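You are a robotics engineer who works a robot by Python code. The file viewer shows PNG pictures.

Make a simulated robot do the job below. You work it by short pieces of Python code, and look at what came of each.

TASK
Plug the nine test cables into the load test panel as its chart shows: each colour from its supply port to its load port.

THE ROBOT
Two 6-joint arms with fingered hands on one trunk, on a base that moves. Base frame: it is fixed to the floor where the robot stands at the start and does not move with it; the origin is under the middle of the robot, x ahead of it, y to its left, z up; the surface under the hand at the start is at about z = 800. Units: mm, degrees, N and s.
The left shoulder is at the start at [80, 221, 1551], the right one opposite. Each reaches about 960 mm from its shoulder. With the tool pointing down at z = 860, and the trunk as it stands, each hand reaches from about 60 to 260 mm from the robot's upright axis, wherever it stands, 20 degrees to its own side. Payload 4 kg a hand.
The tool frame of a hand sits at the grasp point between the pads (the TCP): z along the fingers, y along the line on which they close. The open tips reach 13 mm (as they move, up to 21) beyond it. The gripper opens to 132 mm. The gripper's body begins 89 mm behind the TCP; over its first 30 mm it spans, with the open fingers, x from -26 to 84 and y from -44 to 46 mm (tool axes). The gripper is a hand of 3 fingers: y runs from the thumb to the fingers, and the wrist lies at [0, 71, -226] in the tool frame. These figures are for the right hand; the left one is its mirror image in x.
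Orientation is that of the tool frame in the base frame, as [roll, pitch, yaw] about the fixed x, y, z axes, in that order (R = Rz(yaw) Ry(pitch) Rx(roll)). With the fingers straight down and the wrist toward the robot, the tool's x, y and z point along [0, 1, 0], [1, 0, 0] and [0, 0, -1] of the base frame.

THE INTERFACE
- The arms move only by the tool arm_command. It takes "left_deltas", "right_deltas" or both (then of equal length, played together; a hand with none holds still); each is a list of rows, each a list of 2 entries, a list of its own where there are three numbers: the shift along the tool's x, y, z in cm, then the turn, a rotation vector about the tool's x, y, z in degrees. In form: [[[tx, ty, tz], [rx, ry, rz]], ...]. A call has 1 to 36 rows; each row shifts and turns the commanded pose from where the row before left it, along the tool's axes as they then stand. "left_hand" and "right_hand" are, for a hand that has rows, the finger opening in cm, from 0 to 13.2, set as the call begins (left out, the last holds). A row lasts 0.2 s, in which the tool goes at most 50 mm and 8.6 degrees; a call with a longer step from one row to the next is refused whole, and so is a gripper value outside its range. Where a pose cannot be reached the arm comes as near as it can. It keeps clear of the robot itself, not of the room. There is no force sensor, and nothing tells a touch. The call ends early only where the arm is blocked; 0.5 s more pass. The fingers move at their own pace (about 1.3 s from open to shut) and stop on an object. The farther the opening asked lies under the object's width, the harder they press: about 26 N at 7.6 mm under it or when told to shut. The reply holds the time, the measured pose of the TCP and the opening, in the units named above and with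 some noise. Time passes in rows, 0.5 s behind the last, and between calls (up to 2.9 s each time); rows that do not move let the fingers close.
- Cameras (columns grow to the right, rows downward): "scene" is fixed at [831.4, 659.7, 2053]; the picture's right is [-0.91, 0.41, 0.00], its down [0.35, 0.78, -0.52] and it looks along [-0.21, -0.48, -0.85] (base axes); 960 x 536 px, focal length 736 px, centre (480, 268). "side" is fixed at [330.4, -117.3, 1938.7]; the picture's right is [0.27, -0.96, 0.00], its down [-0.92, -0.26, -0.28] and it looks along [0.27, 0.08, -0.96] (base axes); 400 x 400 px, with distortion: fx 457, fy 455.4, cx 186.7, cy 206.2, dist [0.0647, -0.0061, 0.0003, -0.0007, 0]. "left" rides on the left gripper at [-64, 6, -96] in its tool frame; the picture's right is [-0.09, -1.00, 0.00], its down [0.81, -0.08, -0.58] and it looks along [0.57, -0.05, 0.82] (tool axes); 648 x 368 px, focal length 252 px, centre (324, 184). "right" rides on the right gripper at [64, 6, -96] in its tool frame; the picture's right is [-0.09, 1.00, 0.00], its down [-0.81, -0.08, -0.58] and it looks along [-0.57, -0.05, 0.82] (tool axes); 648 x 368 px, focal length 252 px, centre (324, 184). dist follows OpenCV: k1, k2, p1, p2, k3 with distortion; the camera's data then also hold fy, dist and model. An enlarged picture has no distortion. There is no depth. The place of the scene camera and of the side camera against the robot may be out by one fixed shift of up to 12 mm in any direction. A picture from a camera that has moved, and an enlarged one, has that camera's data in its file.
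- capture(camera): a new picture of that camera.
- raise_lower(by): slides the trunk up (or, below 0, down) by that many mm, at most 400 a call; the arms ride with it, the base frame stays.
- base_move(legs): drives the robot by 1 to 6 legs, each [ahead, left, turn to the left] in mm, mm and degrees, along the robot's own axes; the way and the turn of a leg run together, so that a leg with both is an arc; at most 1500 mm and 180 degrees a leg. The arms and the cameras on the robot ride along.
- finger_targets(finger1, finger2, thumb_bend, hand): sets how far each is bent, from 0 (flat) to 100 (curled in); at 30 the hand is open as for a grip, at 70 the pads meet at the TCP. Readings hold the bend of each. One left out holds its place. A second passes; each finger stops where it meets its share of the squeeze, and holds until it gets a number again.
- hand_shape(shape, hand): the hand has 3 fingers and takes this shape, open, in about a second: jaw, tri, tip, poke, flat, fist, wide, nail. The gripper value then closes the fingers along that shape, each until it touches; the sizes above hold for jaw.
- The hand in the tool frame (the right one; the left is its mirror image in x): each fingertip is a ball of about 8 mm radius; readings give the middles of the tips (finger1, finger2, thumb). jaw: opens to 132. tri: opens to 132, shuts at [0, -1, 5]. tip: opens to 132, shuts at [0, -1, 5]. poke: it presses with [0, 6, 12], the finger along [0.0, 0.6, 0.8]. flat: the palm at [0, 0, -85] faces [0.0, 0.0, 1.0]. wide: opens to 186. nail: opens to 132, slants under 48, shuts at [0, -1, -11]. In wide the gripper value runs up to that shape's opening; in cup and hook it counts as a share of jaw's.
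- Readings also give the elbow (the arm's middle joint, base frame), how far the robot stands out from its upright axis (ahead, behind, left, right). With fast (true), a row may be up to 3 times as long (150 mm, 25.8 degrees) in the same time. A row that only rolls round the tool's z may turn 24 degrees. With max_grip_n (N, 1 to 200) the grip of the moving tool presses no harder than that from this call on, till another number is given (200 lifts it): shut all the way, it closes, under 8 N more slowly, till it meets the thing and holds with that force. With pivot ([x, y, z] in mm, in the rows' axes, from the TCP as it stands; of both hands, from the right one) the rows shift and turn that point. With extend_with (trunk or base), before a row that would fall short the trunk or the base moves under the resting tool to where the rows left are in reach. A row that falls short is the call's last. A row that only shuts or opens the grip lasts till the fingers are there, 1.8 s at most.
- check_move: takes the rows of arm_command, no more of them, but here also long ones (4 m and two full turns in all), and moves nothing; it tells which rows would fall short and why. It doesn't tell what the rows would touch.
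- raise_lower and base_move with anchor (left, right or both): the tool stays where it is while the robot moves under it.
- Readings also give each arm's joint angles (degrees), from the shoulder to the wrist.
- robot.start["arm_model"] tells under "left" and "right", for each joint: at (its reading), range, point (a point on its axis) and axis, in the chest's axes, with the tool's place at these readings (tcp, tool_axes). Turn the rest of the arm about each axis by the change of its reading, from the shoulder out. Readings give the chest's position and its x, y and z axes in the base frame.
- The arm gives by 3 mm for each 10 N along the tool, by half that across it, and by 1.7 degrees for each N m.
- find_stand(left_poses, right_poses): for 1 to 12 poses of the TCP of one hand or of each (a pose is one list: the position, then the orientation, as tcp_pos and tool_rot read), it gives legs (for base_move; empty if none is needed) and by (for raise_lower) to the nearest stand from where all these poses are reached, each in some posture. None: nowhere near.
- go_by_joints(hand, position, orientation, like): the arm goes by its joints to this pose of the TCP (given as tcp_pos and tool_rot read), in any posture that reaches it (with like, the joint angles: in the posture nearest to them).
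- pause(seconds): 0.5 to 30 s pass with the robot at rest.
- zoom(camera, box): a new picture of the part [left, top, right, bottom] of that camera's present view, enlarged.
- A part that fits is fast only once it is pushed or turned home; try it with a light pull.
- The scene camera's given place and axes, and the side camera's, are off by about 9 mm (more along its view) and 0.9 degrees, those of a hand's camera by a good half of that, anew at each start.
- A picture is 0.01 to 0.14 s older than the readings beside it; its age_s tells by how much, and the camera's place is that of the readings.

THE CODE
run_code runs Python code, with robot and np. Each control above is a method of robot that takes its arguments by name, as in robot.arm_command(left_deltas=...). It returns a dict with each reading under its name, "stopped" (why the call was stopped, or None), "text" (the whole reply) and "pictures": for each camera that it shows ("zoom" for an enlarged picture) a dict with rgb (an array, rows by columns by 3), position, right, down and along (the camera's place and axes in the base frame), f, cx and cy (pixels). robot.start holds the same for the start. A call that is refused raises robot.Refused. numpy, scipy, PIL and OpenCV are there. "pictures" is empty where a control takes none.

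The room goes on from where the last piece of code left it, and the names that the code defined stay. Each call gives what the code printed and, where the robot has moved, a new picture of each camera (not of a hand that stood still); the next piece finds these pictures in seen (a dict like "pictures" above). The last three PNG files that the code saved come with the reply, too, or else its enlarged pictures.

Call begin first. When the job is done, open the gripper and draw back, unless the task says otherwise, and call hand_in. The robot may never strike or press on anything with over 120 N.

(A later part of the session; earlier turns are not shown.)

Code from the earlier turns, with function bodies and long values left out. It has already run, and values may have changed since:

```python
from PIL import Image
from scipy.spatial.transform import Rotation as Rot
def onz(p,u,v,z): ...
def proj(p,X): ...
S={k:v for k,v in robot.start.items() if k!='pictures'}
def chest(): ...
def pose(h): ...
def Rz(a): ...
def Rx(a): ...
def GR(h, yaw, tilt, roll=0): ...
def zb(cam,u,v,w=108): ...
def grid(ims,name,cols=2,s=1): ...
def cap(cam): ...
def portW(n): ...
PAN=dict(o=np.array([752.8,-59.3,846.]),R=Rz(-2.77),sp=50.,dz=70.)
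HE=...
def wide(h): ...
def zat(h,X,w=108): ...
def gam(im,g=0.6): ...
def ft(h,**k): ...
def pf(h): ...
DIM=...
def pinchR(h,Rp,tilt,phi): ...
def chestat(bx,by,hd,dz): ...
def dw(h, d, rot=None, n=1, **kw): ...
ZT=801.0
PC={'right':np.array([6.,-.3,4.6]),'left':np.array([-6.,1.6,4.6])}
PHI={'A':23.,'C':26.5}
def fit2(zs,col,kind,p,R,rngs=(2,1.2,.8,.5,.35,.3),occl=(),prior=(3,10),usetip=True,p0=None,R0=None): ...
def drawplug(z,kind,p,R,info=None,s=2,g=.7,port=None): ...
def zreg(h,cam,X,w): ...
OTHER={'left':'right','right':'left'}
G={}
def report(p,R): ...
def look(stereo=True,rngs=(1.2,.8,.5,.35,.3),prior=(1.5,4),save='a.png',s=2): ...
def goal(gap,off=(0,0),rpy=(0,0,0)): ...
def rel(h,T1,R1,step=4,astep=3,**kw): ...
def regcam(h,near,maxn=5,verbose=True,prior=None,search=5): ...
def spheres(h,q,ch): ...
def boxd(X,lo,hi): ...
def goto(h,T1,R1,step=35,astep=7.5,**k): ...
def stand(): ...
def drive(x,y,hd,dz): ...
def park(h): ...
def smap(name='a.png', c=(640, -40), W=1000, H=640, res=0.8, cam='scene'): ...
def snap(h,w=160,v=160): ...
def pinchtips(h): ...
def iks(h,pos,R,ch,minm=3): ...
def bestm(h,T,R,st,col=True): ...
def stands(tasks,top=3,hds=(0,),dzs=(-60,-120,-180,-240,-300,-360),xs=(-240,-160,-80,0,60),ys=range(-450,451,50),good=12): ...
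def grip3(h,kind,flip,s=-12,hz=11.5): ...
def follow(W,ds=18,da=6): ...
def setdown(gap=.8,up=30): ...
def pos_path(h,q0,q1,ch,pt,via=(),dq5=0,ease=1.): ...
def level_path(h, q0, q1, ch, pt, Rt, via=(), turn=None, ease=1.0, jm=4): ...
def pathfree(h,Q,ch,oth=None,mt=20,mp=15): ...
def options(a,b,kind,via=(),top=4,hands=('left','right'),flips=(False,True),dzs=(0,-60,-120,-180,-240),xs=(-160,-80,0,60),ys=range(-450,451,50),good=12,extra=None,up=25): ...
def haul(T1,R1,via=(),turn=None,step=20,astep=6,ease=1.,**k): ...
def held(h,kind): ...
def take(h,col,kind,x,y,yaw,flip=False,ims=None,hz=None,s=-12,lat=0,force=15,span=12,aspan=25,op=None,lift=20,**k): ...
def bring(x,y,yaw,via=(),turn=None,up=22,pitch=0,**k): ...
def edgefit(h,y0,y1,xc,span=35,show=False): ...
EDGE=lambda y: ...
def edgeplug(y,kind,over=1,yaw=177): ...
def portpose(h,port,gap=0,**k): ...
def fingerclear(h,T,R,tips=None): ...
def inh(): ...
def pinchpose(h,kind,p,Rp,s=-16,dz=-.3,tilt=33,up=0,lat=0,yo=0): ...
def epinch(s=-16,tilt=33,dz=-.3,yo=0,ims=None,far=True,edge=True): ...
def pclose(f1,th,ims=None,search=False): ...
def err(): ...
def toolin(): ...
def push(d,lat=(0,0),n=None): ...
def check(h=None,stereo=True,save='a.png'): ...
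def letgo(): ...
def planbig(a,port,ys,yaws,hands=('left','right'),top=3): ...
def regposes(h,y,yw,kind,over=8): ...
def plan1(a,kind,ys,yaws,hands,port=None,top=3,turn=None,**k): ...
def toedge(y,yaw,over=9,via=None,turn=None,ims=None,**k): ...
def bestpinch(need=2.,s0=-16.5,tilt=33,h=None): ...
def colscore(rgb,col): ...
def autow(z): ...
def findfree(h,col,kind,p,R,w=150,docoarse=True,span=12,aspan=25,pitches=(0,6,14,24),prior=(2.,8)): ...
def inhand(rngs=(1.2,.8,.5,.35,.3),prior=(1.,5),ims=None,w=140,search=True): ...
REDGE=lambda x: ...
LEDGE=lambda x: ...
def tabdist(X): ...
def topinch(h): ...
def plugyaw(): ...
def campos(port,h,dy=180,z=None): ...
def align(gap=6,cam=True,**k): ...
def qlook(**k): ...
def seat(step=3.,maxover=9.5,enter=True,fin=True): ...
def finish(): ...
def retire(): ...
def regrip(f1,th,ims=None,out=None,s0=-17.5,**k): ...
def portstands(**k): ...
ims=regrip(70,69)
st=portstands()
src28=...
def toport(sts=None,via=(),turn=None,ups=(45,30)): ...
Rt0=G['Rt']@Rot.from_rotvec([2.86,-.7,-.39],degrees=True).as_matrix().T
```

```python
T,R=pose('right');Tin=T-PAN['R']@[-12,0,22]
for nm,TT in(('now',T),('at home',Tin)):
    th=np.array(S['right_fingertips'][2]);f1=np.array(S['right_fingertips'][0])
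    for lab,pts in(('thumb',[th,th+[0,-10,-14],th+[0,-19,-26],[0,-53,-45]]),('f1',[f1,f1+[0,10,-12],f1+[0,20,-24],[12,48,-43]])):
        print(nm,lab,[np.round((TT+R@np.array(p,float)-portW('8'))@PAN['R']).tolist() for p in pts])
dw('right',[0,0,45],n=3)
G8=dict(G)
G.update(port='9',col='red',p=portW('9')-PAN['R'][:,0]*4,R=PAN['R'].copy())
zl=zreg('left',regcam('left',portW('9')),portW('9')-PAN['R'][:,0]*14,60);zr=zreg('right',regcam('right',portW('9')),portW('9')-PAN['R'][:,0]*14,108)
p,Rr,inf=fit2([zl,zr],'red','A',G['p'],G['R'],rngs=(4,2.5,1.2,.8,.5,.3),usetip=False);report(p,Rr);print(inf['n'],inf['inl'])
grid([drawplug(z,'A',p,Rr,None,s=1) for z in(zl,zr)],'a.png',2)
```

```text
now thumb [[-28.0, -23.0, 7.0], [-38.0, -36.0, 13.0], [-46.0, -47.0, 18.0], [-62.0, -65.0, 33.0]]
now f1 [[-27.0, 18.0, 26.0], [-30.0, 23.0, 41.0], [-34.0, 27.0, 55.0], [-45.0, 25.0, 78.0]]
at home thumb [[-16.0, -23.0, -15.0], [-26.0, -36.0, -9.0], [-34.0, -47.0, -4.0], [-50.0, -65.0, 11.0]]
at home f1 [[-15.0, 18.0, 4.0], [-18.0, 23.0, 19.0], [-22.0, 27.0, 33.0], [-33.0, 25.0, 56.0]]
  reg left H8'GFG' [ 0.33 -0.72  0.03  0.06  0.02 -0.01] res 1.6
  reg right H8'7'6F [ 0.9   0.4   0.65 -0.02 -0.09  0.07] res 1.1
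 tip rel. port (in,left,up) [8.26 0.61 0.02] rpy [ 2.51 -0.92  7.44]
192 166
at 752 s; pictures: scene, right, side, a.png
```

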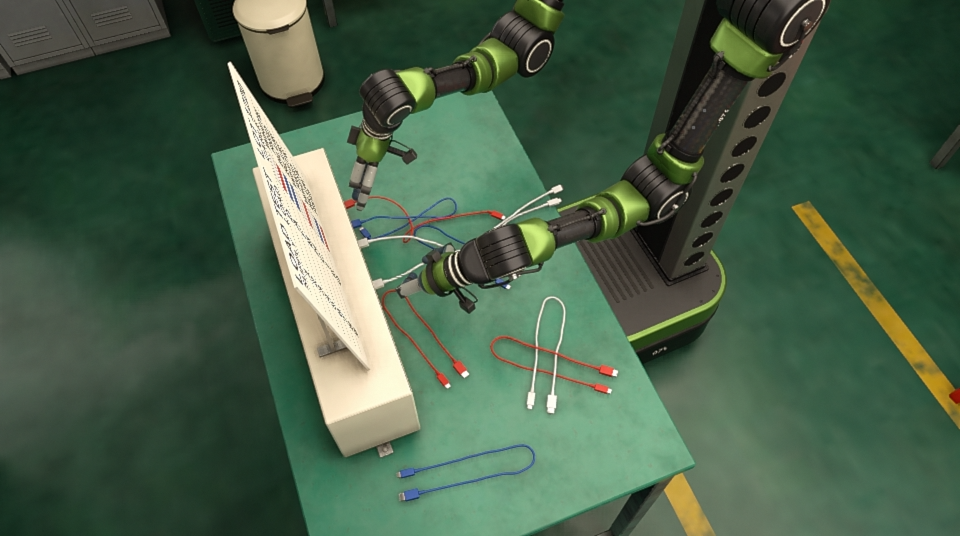

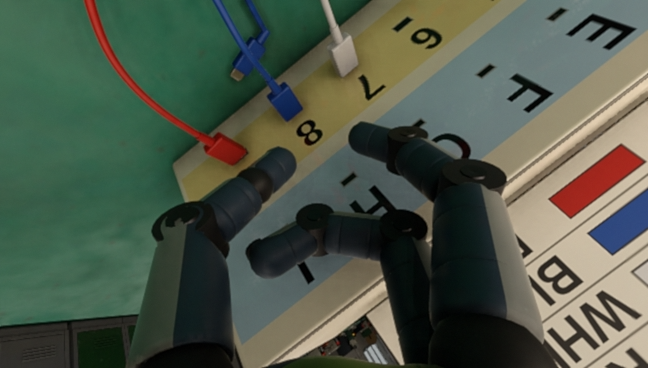

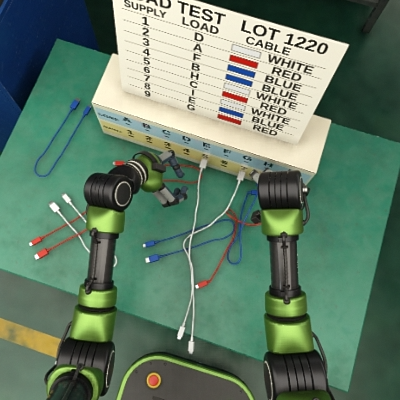

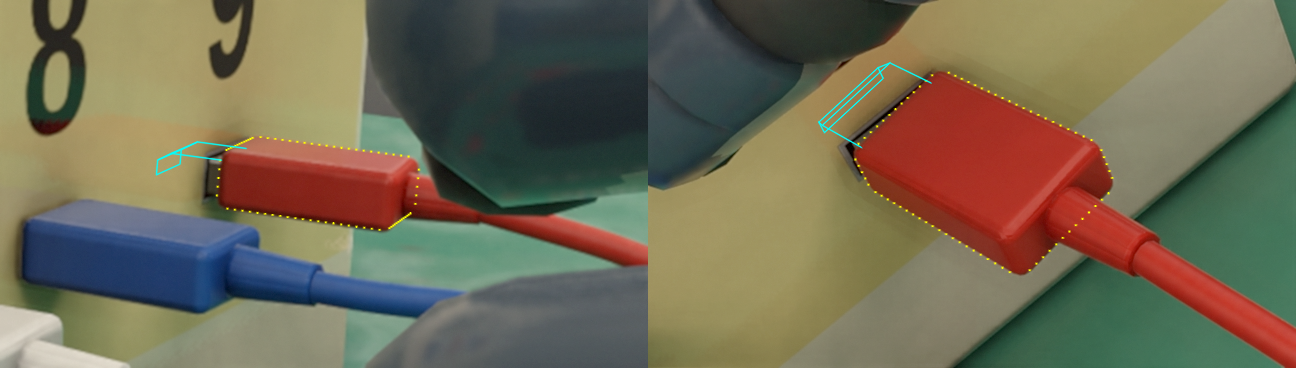

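```python
src29=r'''
def letgo():
    h=G['h'];ft(h,finger1=60,thumb_bend=67 if G['kind']=='A' else 68);dw(h,PAN['R']@[-1,0,14],n=3);dw(h,PAN['R']@[-10,0,10],n=2);ft(h,finger1=62,thumb_bend=62)
def rearpose(h,port,s,lat=0,up=0,tilt=25):
    R=pinchR(h,PAN['R'],tilt,34);return portW(port)+PAN['R']@[s,lat,up]-R@PC[h],R
def truetool(h,port):
    cam=regcam(h,portW(port),verbose=False);RT=cam[1]@HE[h][1].T;G['T'],G['RT']=cam[0]-RT@HE[h][0],RT
'''
open('ins6.py','w').write(src29);exec(src29)
h='right';G.update(p=p,R=Rr)
ft(h,finger1=65,thumb_bend=65)
goto(h,*rearpose(h,'9',-36,-5,24),mp=10);truetool(h,'9')
rel(h,*rearpose(h,'9',-36,-5,0),step=6);ft(h,finger1=70,thumb_bend=70);pf(h)
truetool(h,'9');print([np.round((G['T']+G['RT']@t-portW('9'))@PAN['R'],1) for t in pinchtips(h)])
grid([snap(h,150,150),gam(zat('left',portW('9')-PAN['R'][:,0]*25,72)['rgb'])[::-1,::-1]],'a.png',2)
```

```text
reg right 7'H' [ 0.75  0.12 -1.02  0.44  0.01 -0.01] res 4.4
[69.0, 100.0, 70.0] [[11.4, 8.9, 6.6], [-11.3, -20.5, -43.6], [0.4, -10.1, 3.9]] 6.9 fingers
[array([-34.8,   4.9,  -1.5]), array([-37.3, -17. ,   0.5])]
at 759 s; pictures: scene, right, side, a.png
```

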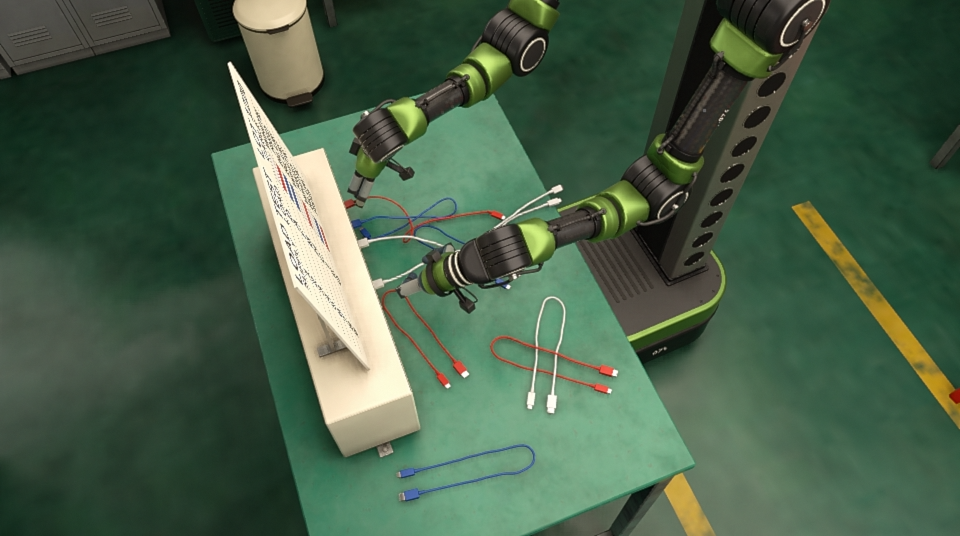

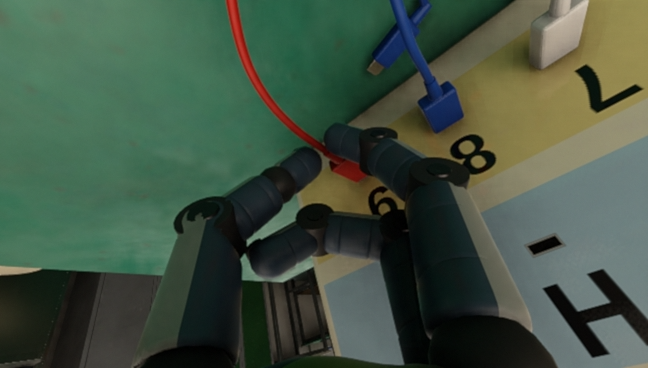

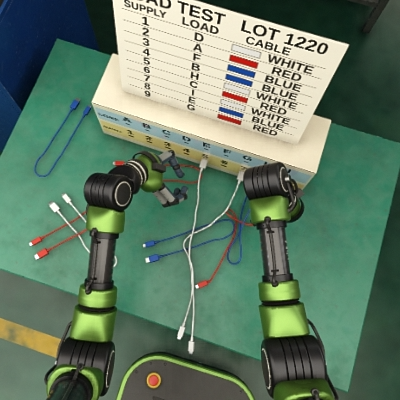

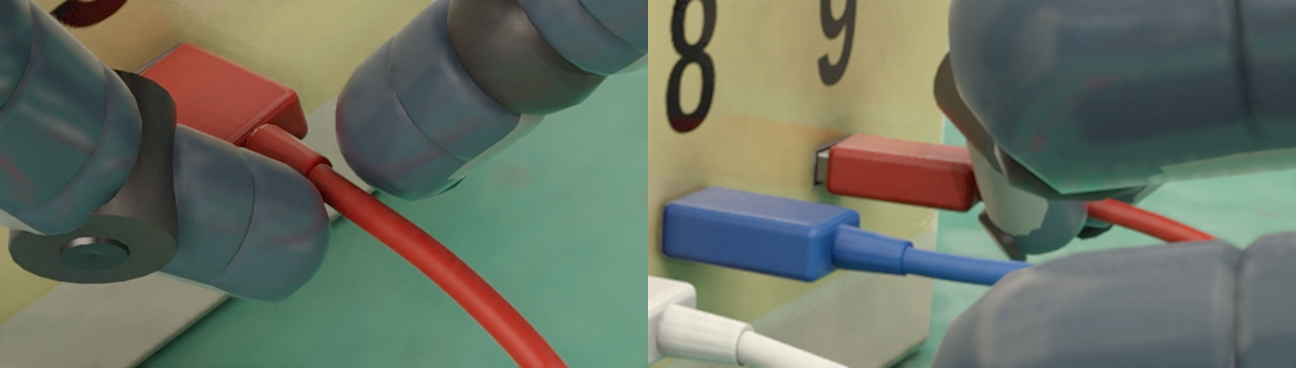

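```python
def side9():
    zl=zreg('left',regcam('left',portW('9'),verbose=False),portW('9')-PAN['R'][:,0]*14,60);truetool(h,'9')
    print([np.round((G['T']+G['RT']@t-portW('9'))@PAN['R'],1) for t in pinchtips(h)]);return drawplug(zl,'A',portW('9')+PAN['R'][:,0]*.3,PAN['R'],None,s=1)
ims=[]
push(3.5,(6.5,.4),n=4);ims.append(side9())
push(3.5,(0,0));ims.append(side9())
push(3,(0,0));ims.append(side9());ims.append(snap(h,150,150))
grid(ims,'a.png',2)
```

```text
[array([-33. ,  10.7,  -1.3]), array([-32.7,  -9.4,   1.4])]
[array([-32. ,   9.8,  -0.3]), array([-32. , -10.1,   1.2])]
[array([-30.2,  11.2,  -0.4]), array([-29.5,  -8.9,   0.7])]
at 762 s; pictures: scene, right, side, a.png
```

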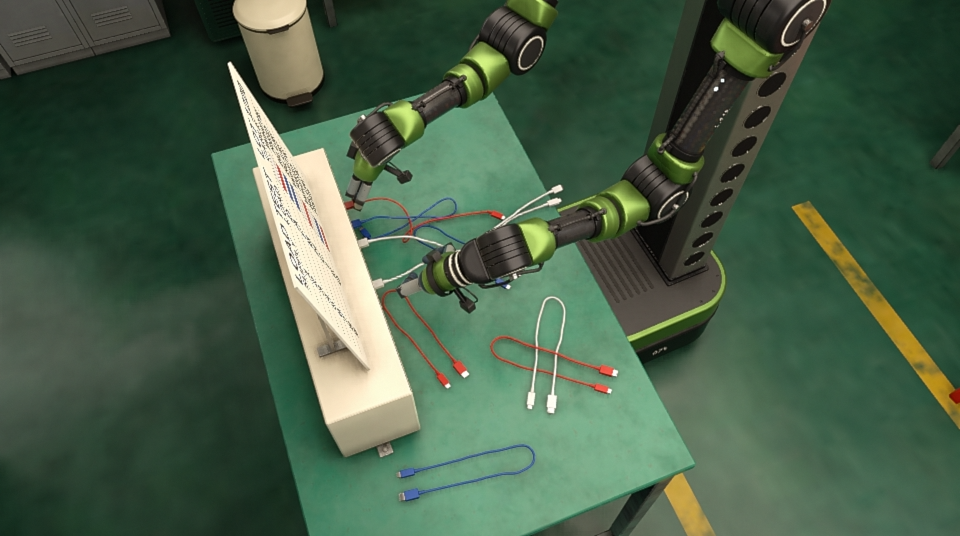

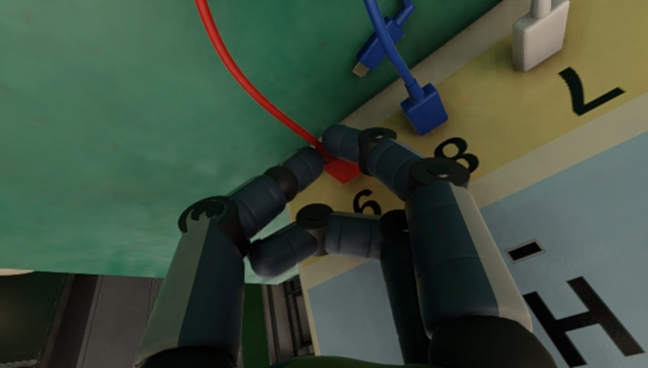

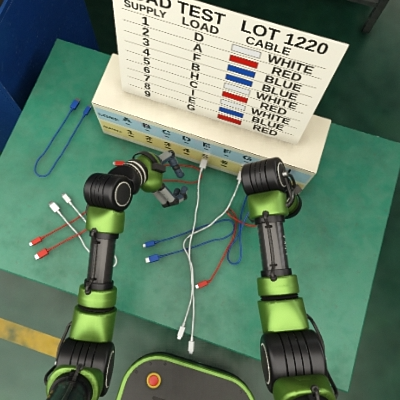

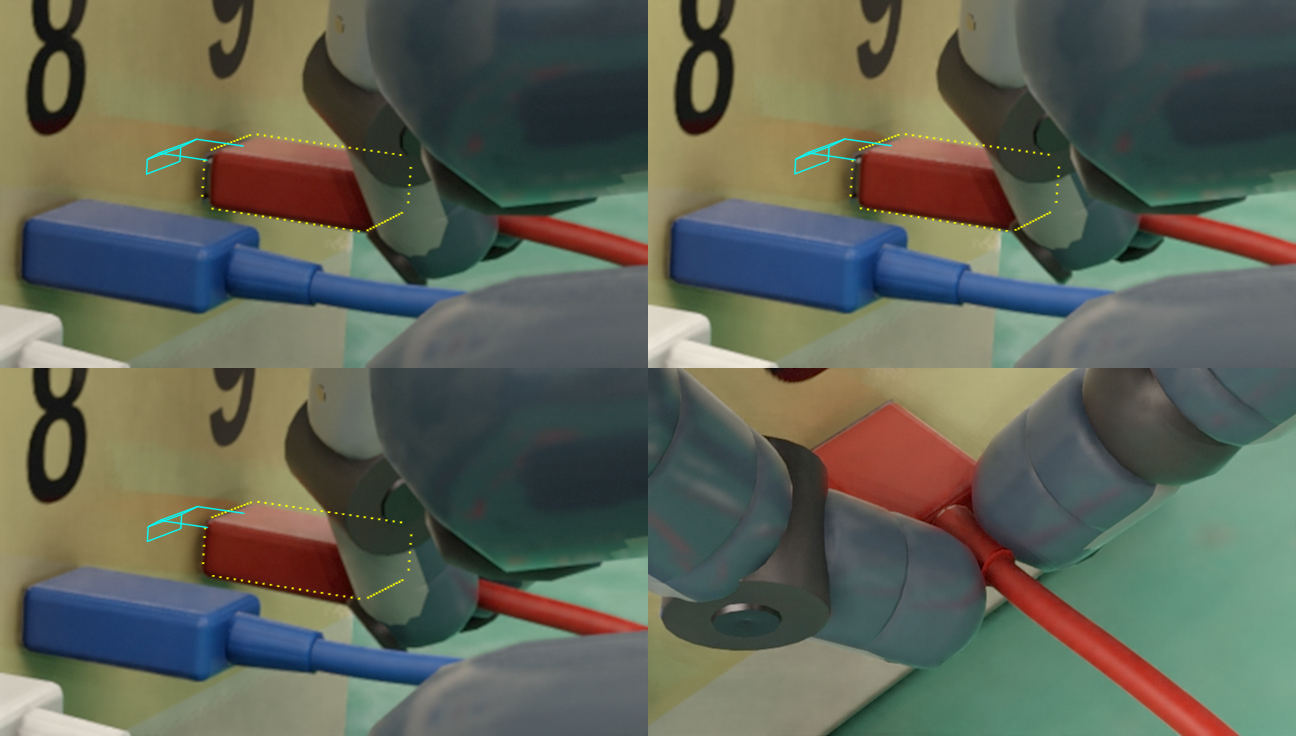

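```python
push(1.8);side9();push(-9,n=4);ft(h,finger1=64,thumb_bend=65);dw(h,[0,0,40],n=4)
ims=[]
for n,c in(('9','red'),('8','blue')):
    G.update(port=n,col=c,kind='A',p=portW(n)+PAN['R'][:,0]*.2,R=PAN['R'].copy());ims+=check(save=None)
grid(ims,'a.png',2)
```

```text
[array([-29.5,  11.4,  -0.4]), array([-29.6, -10.4,  -0.6])]
 free fit 150 139 0.05
 tip rel. port (in,left,up) [9.63 0.01 0.1 ] rpy [ 1.22 -0.14  0.15]
 free fit 143 141 0.048
 tip rel. port (in,left,up) [9.42 0.26 0.03] rpy [ 1.25 -0.01  0.32]
at 767 s; pictures: scene, right, side, a.png
```

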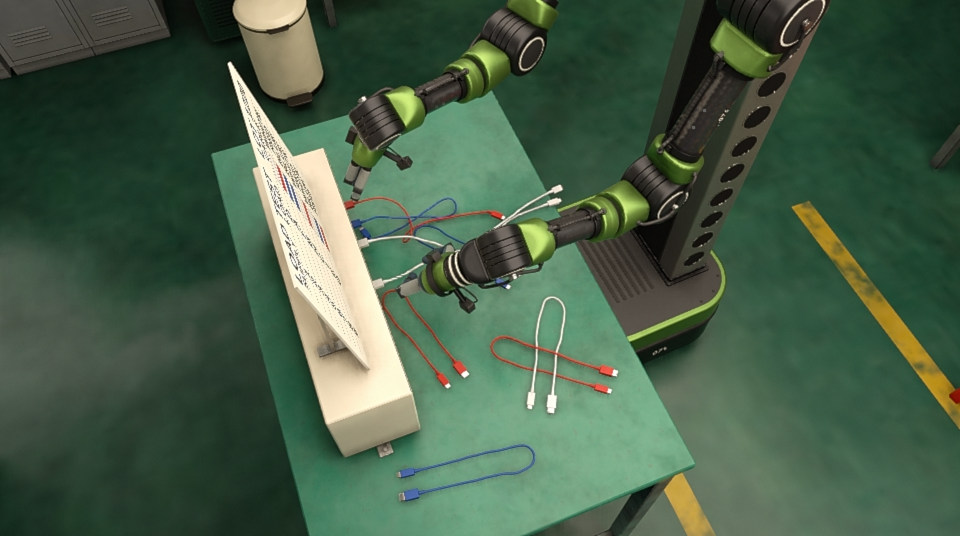

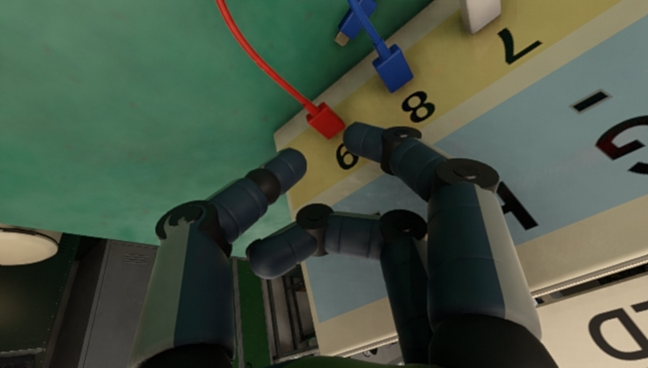

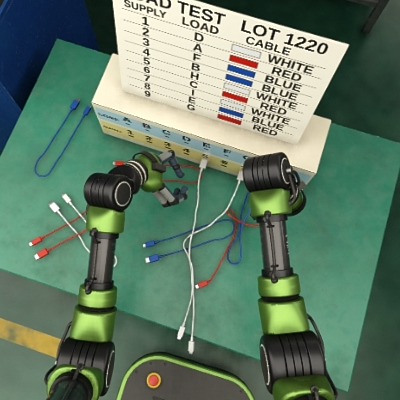

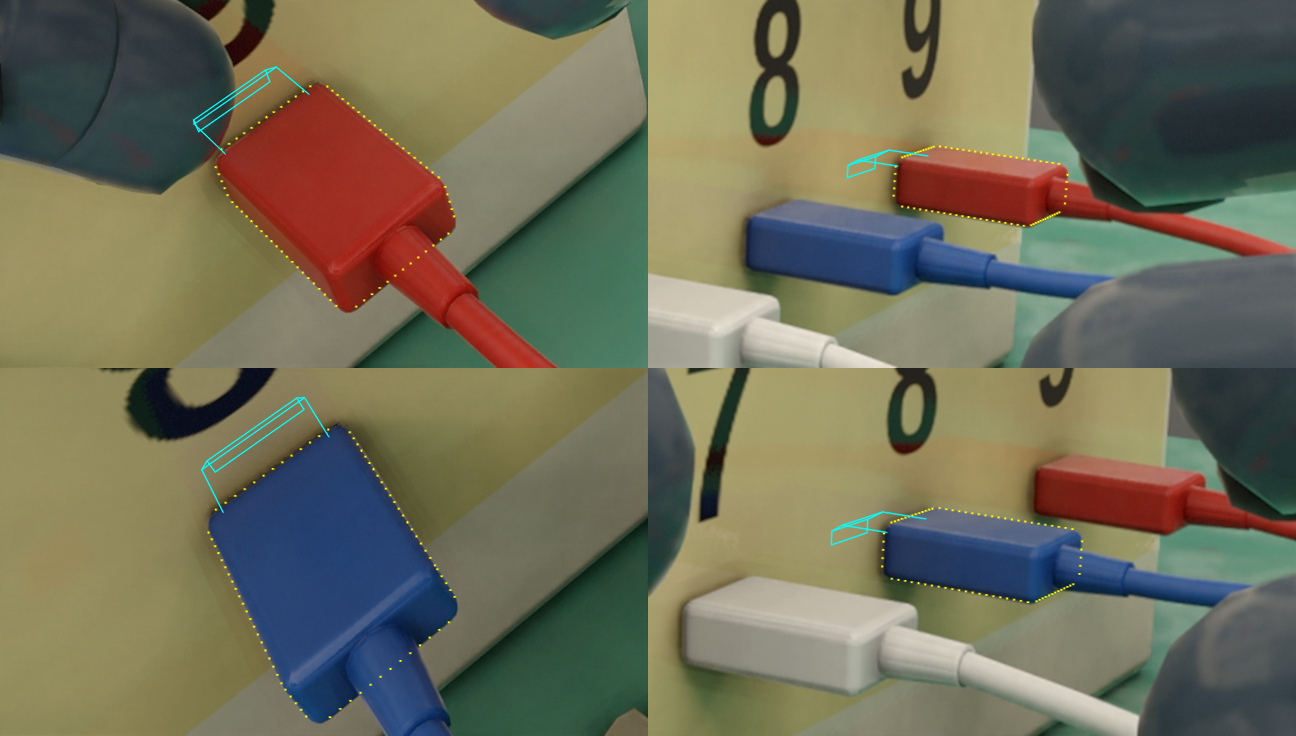

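```python
retire()
sd=cap('side');u,v=proj(sd,np.array([510,190,803.]));z1=zb('side',u,v,80)
sc=cap('scene');u,v=proj(sc,np.array([510,190,803.]));z2=zb('scene',u,v,160)
Image.fromarray(z1['rgb']).save('b.png');Image.fromarray(z2['rgb']).save('c.png');smap()
```

```text
!! None ['right hand out of reach, approached as far as the arm can: row 1 (row 1: joint 5 at its end (1 is at the shoulder); short by 17.0 mm and 0.0 degrees)']
at 775 s; pictures: scene, right, left, side, b.png, c.png, a.png
```

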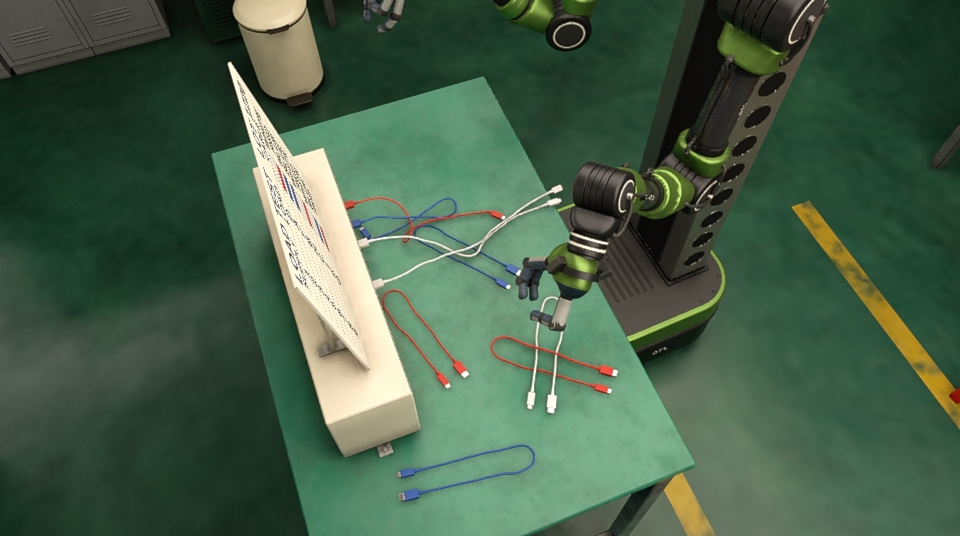

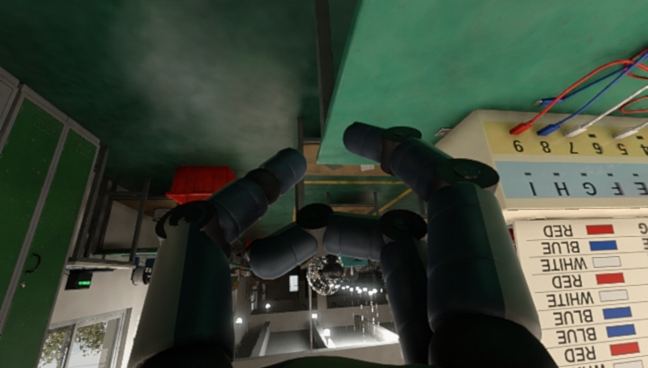

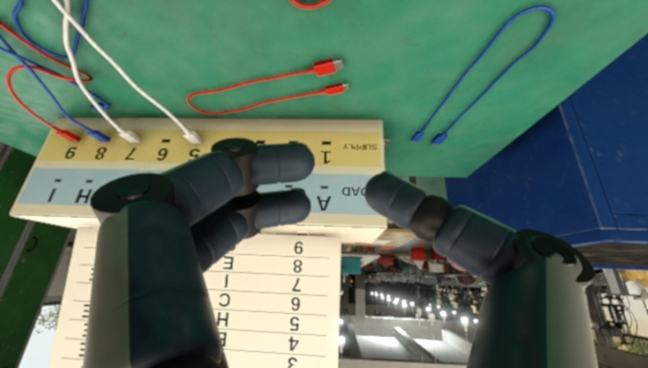

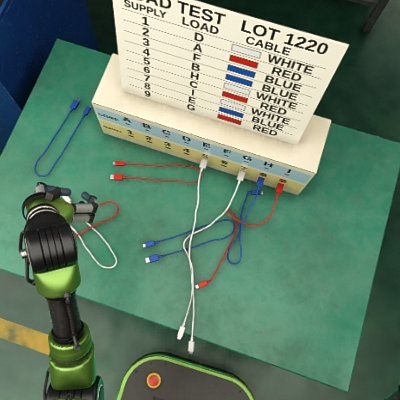

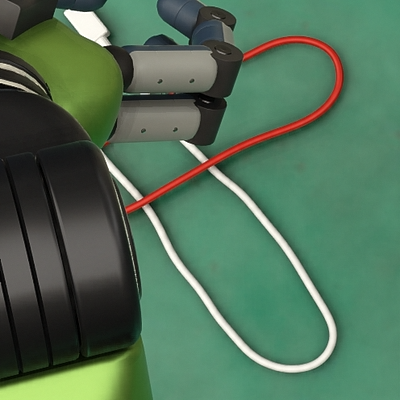

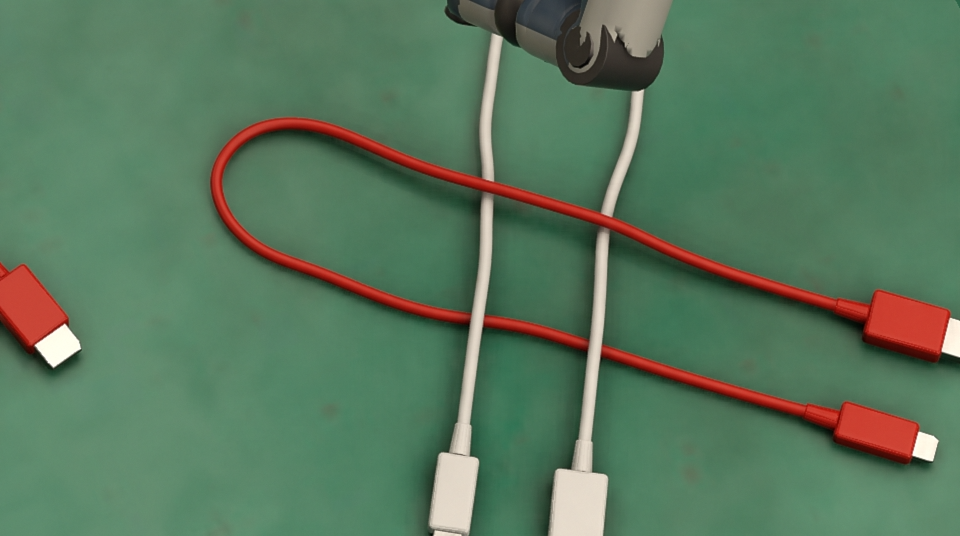

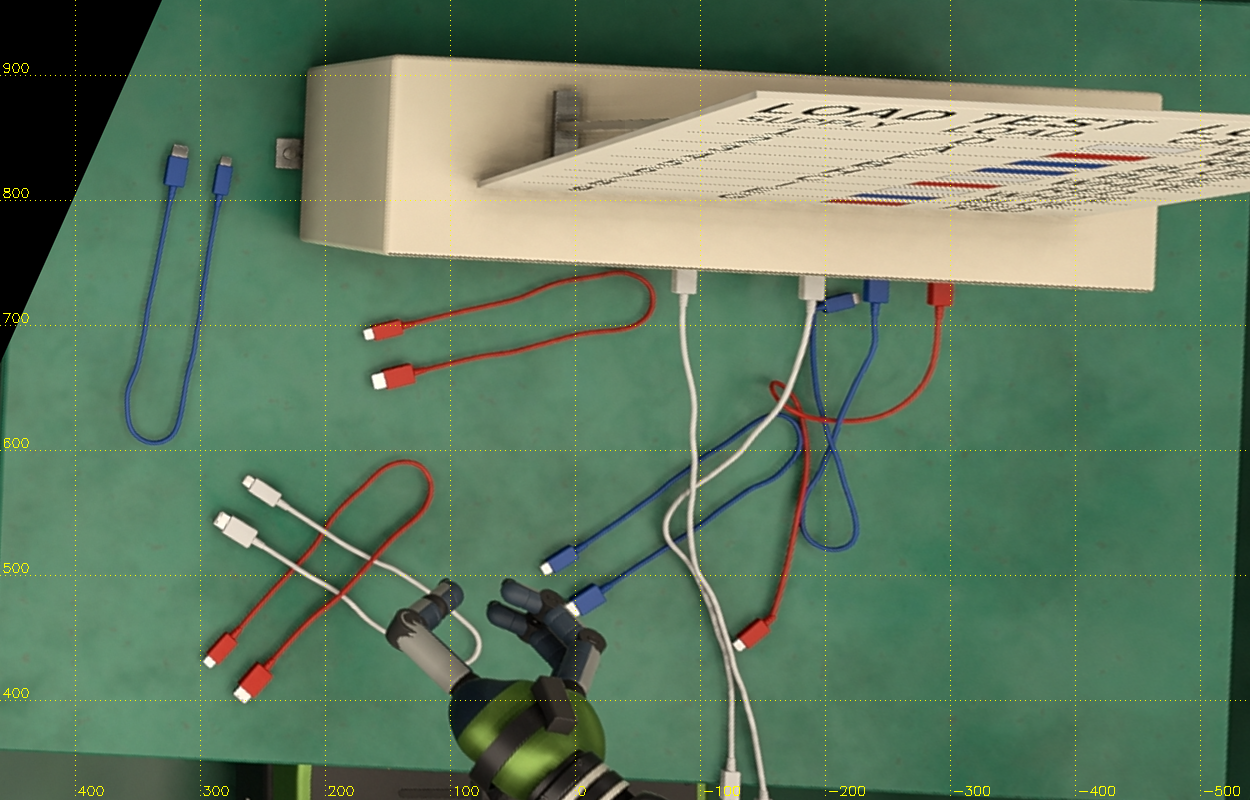

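```python
wl=wide('left');print(wl['position'])
goto('left',np.array([450,300,1080.]),GR('left',60,65))
w2=wide('left');print(w2['position'],w2['along'])
grid([gam(wl['rgb'],.6),gam(w2['rgb'],.6)],'a.png',1,s=1.6)
Image.fromarray(gam(zb('side',70,70,140)['rgb'],.55)).save('b.png')
```

```text
[ 435.02  179.65 1034.82]
[ 403.52  191.84 1065.31] [0.45 0.88 0.16]
at 779 s; pictures: scene, left, side, a.png, b.png
```

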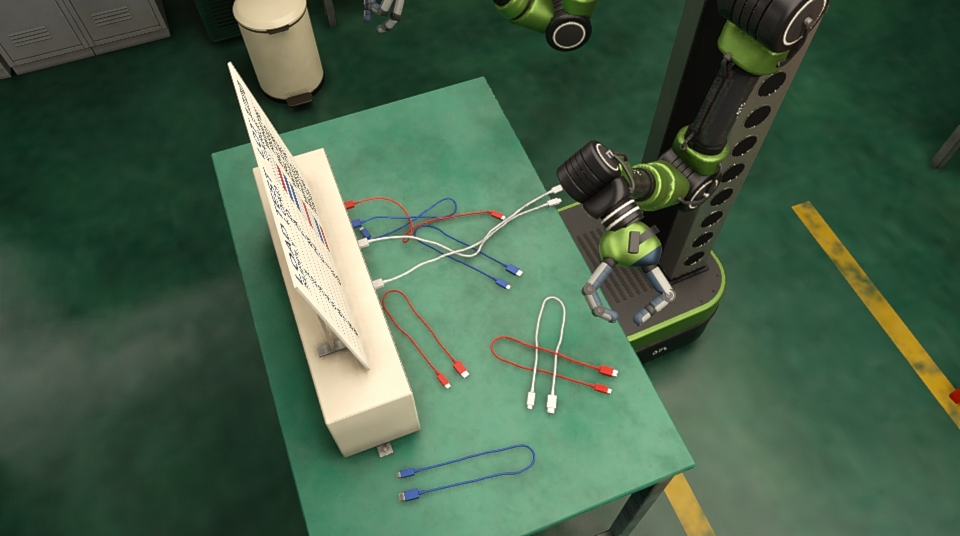

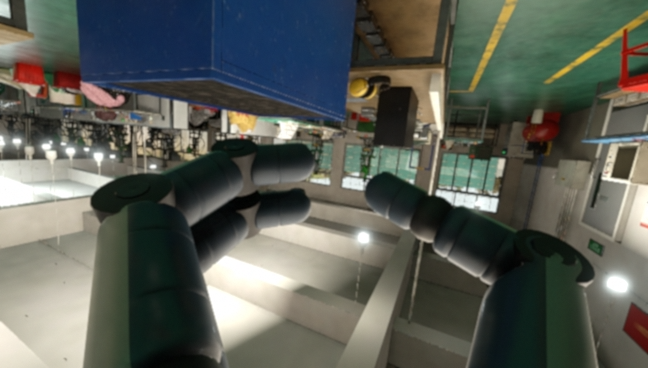

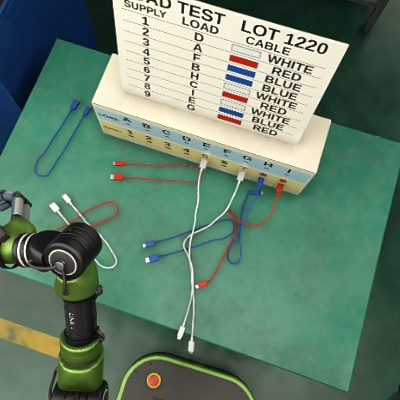

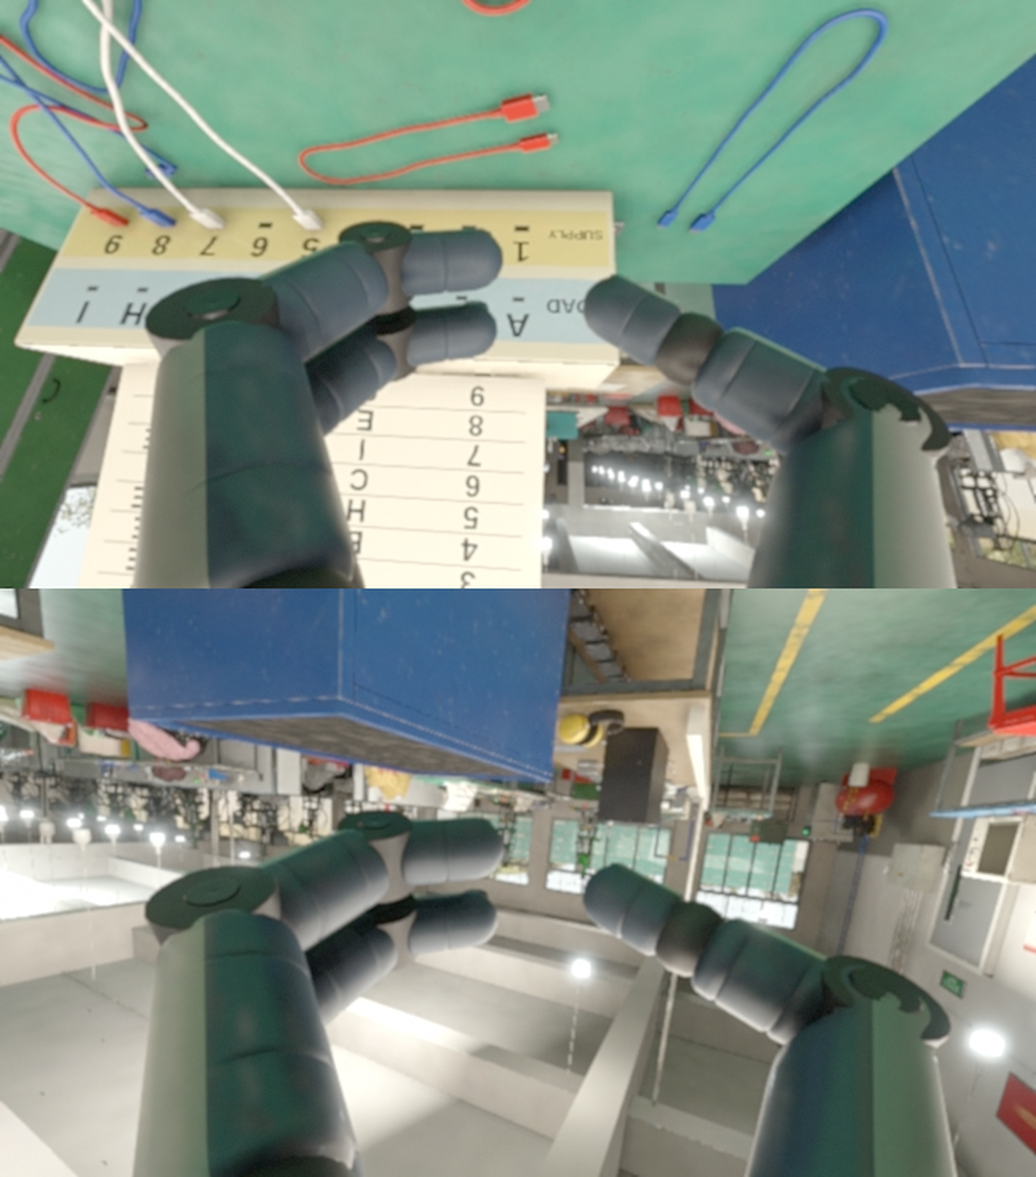

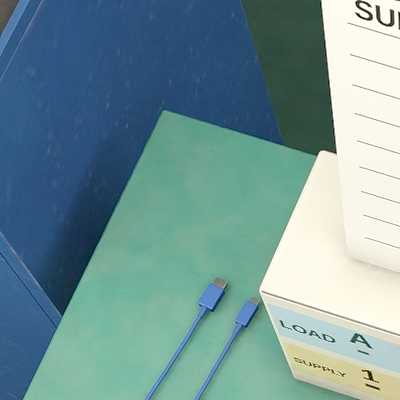

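```python
def rayd(c,u,v): return c['along']+c['right']*(u-c['cx'])/c['f']+c['down']*(v-c['cy'])/c['f']
d1=rayd(sd,12,100);d2=rayd(w2,213,76);d3=rayd(wl,603,232)
for (o1,a1),(o2,a2) in(((sd['position'],d1),(w2['position'],d2)),((sd['position'],d1),(wl['position'],d3))):
    t=np.linalg.solve(np.c_[a1[:2],-a2[:2]],(o2-o1)[:2]);print(o2+a2*t[1])
zt=(w2['position']+d2*np.linalg.solve(np.c_[d1[:2],-d2[:2]],(w2['position']-sd['position'])[:2])[1])[2]
print(onz(w2,343,120,zt),onz(w2,84,83,zt))
plan1((404,265,141),'A',(70,100),(190,186),('right',),port='2')
plan1((404,265,141),'A',(70,100),(190,186),('right',))
```

```text
[800.31 506.56 969.43]
[799.41 505.37 961.34]
[ 846.57 1176.54  969.43] [1286.5   502.03  969.43]
70 190 [('right', False, (0, 250, 0, -120), 11, 0), ('right', False, (0, 200, 0, -120), 7, 0)]
100 186 [('right', False, (0, 250, 0, -120), 15, 0), ('right', False, (0, 300, 0, -120), 10, 0)]
70 190 [('right', False, (-160, 150, 0, -180), 13, 0), ('right', False, (-160, 100, 0, -120), 12, 0), ('right', True, (-80, 450, 0, 0), 11, 0)]
100 186 [('right', False, (-80, 200, 0, -180), 12, 0), ('right', False, (0, 250, 0, -120), 15, 0), ('right', True, (-80, 450, 0, 0), 11, 0)]
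at 779 s; pictures: none, as the robot has not moved
```

```python
src30=r'''
def clear(h,q,ch,other=None):
    X,r,T,R=spheres(h,q,ch);Xp=(X-PAN['o'])@PAN['R']
    tab=(boxd(X,[285,-560,700],[990,485,ZT])-r).min()
    pan=(np.minimum(np.minimum(boxd(Xp,[0,-256,-45],[140,286,126]),boxd(Xp,[45,-225,126],[160,255,520])),boxd(X,[790,492,0],[1300,1200,978]))-r).min()
    oth=999 if other is None else (np.linalg.norm(X[:,None]-other[0][None],axis=2)-r[:,None]-other[1][None]).min()
    Xc=(X[:22]-ch[0])@ch[1];body=(boxd(Xc,[-250,-170,-1500],[130,170,150])-r[:22]).min()
    return tab,pan,min(oth,body),T,R
RO={'A':6.,'C':6.}
def pinchpose(h,kind,p,Rp,s=-16,dz=-.3,tilt=33,up=0,lat=0,yo=0):
    R=pinchR(h,Rp@Rx(-RO[kind]*(1 if h=='right' else -1))@Rz(yo),tilt,PHI[kind]);return p+Rp@[s,lat,dz]-R@PC[h]-R[:,2]*up,R
def retire():
    h=G['h'];o=OTHER[h];T,R=pose(h)
    for d in([-40,0,50],[-20,0,40],[0,0,25],[0,0,10]):
        if T[2]<portW(G['port'])[2]+60 and iks(h,T+d,R,chest(),2): dw(h,d,n=3);break
    if pose(o)[0][0]>600: dw(o,[-30,0,50],n=3)
    park(h);park(o)
'''
open('move12.py','w').write(src30);exec(src30)
park('left');drive(0,250,0,-120)
ims=take('right','red','A',413,257,141)
toedge(90,188,over=8,via=[(395,200,832),(375,105,828)],ims=ims)
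grid(ims,'a.png',2)
```

```text
stand [   1.   254.     0.1 -119.9]
 plug [408.86 270.4  805.07] [ -3.01   4.61 137.23] score 0.94 141 101 0.054 low -0.3
 plug [407.86 270.84 804.74] [  1.69   2.3  138.02] score 0.00 140 109 0.057 low -0.4
 hz 12.1 width 8.1 -> 7.5
 width 7.5
 plug [310.51  88.43 795.67] [  -3.4    14.99 -169.69] 140 128 0.038 rear: beyond edge 8.9, above table 0.9
 best pinch (-16.5, 0, 2.1)
at 818 s; pictures: scene, right, left, side, a.png
```

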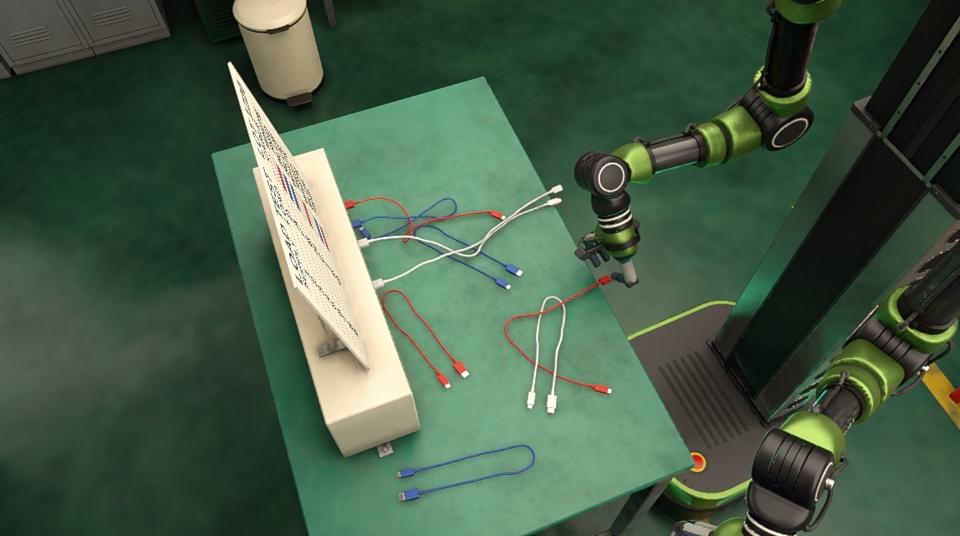

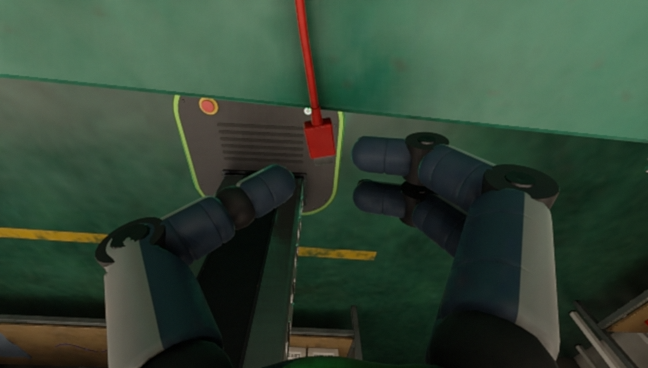

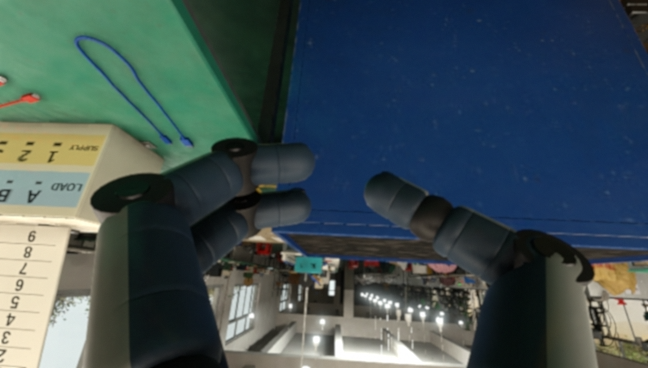

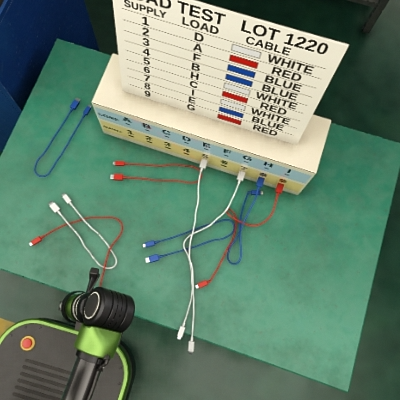

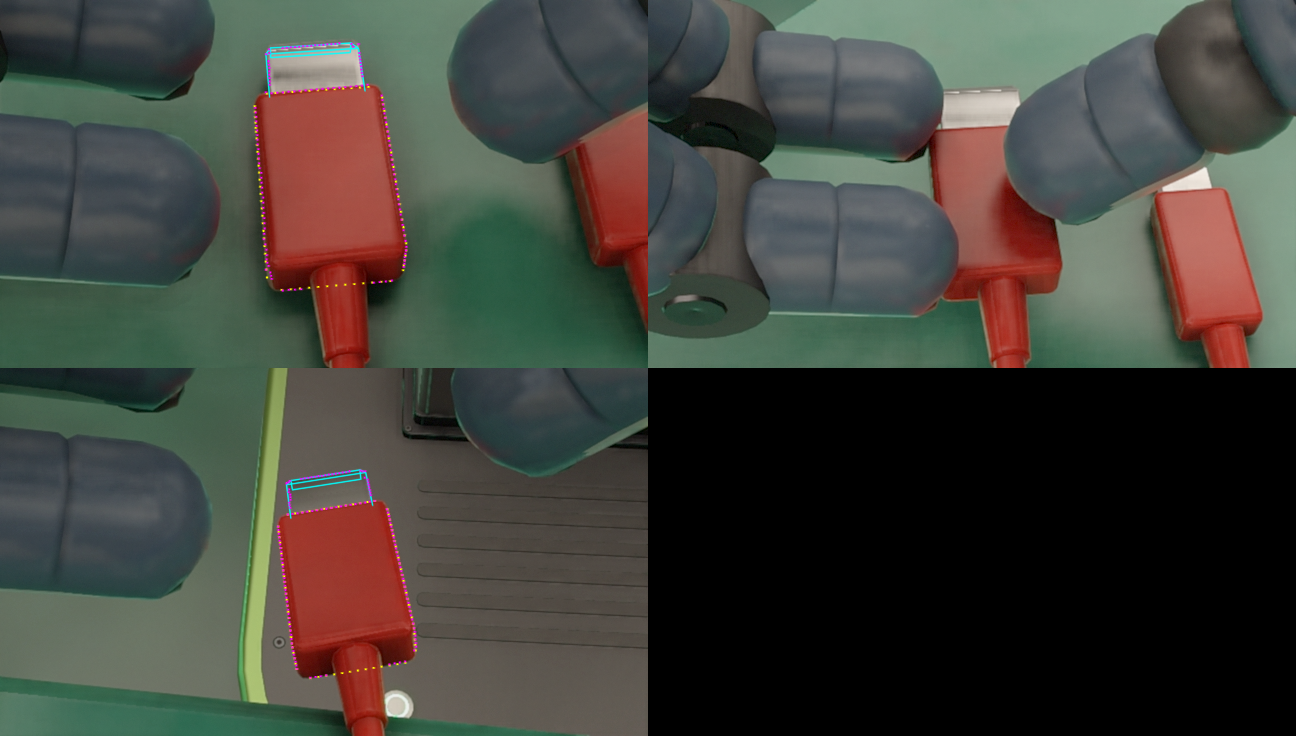

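```python
src31=r'''
def neighbours():
    h=G['h'];T,R=goal(-DIM[G['kind']]['tl']);th=np.array(S[h+'_fingertips'][2]);sg=1 if h=='right' else -1
    P=np.array([th,th+[0,-11,-12],th+[0,-22,-23],[0,-50,-45]]);X=(P@R.T+T-portW(G['port']))@PAN['R']
    print(' thumb line in port frame',np.round(X).tolist())
'''
open('ins7.py','w').write(src31);exec(src31)
ims=regrip(70,69);grid(ims,'b.png',2)
G['port']='6';neighbours()
toport(via=[(360,85,875),(520,20,885)])
align();neighbours()
```

```text
plug [312.89  87.65 797.68] [  -4.27   14.76 -169.73] 107 97 0.031 rear: beyond edge 6.5, above table 2.8
 finger clearance [0.08 7.98]
Traceback (most recent call last):
  File "code129", line 8, in <module>
    ims=regrip(70,69);grid(ims,'b.png',2)
  File "code118", line 3, in regrip
    epinch(s=s,yo=yo,ims=ims,**k);pclose(f1,th,ims,search=True)
    ~~~~~~^^^^^^^^^^^^^^^^^^^^^^^
RuntimeError: too near the edge
at 825 s; pictures: scene, right, side, 2193_zoom.png
```

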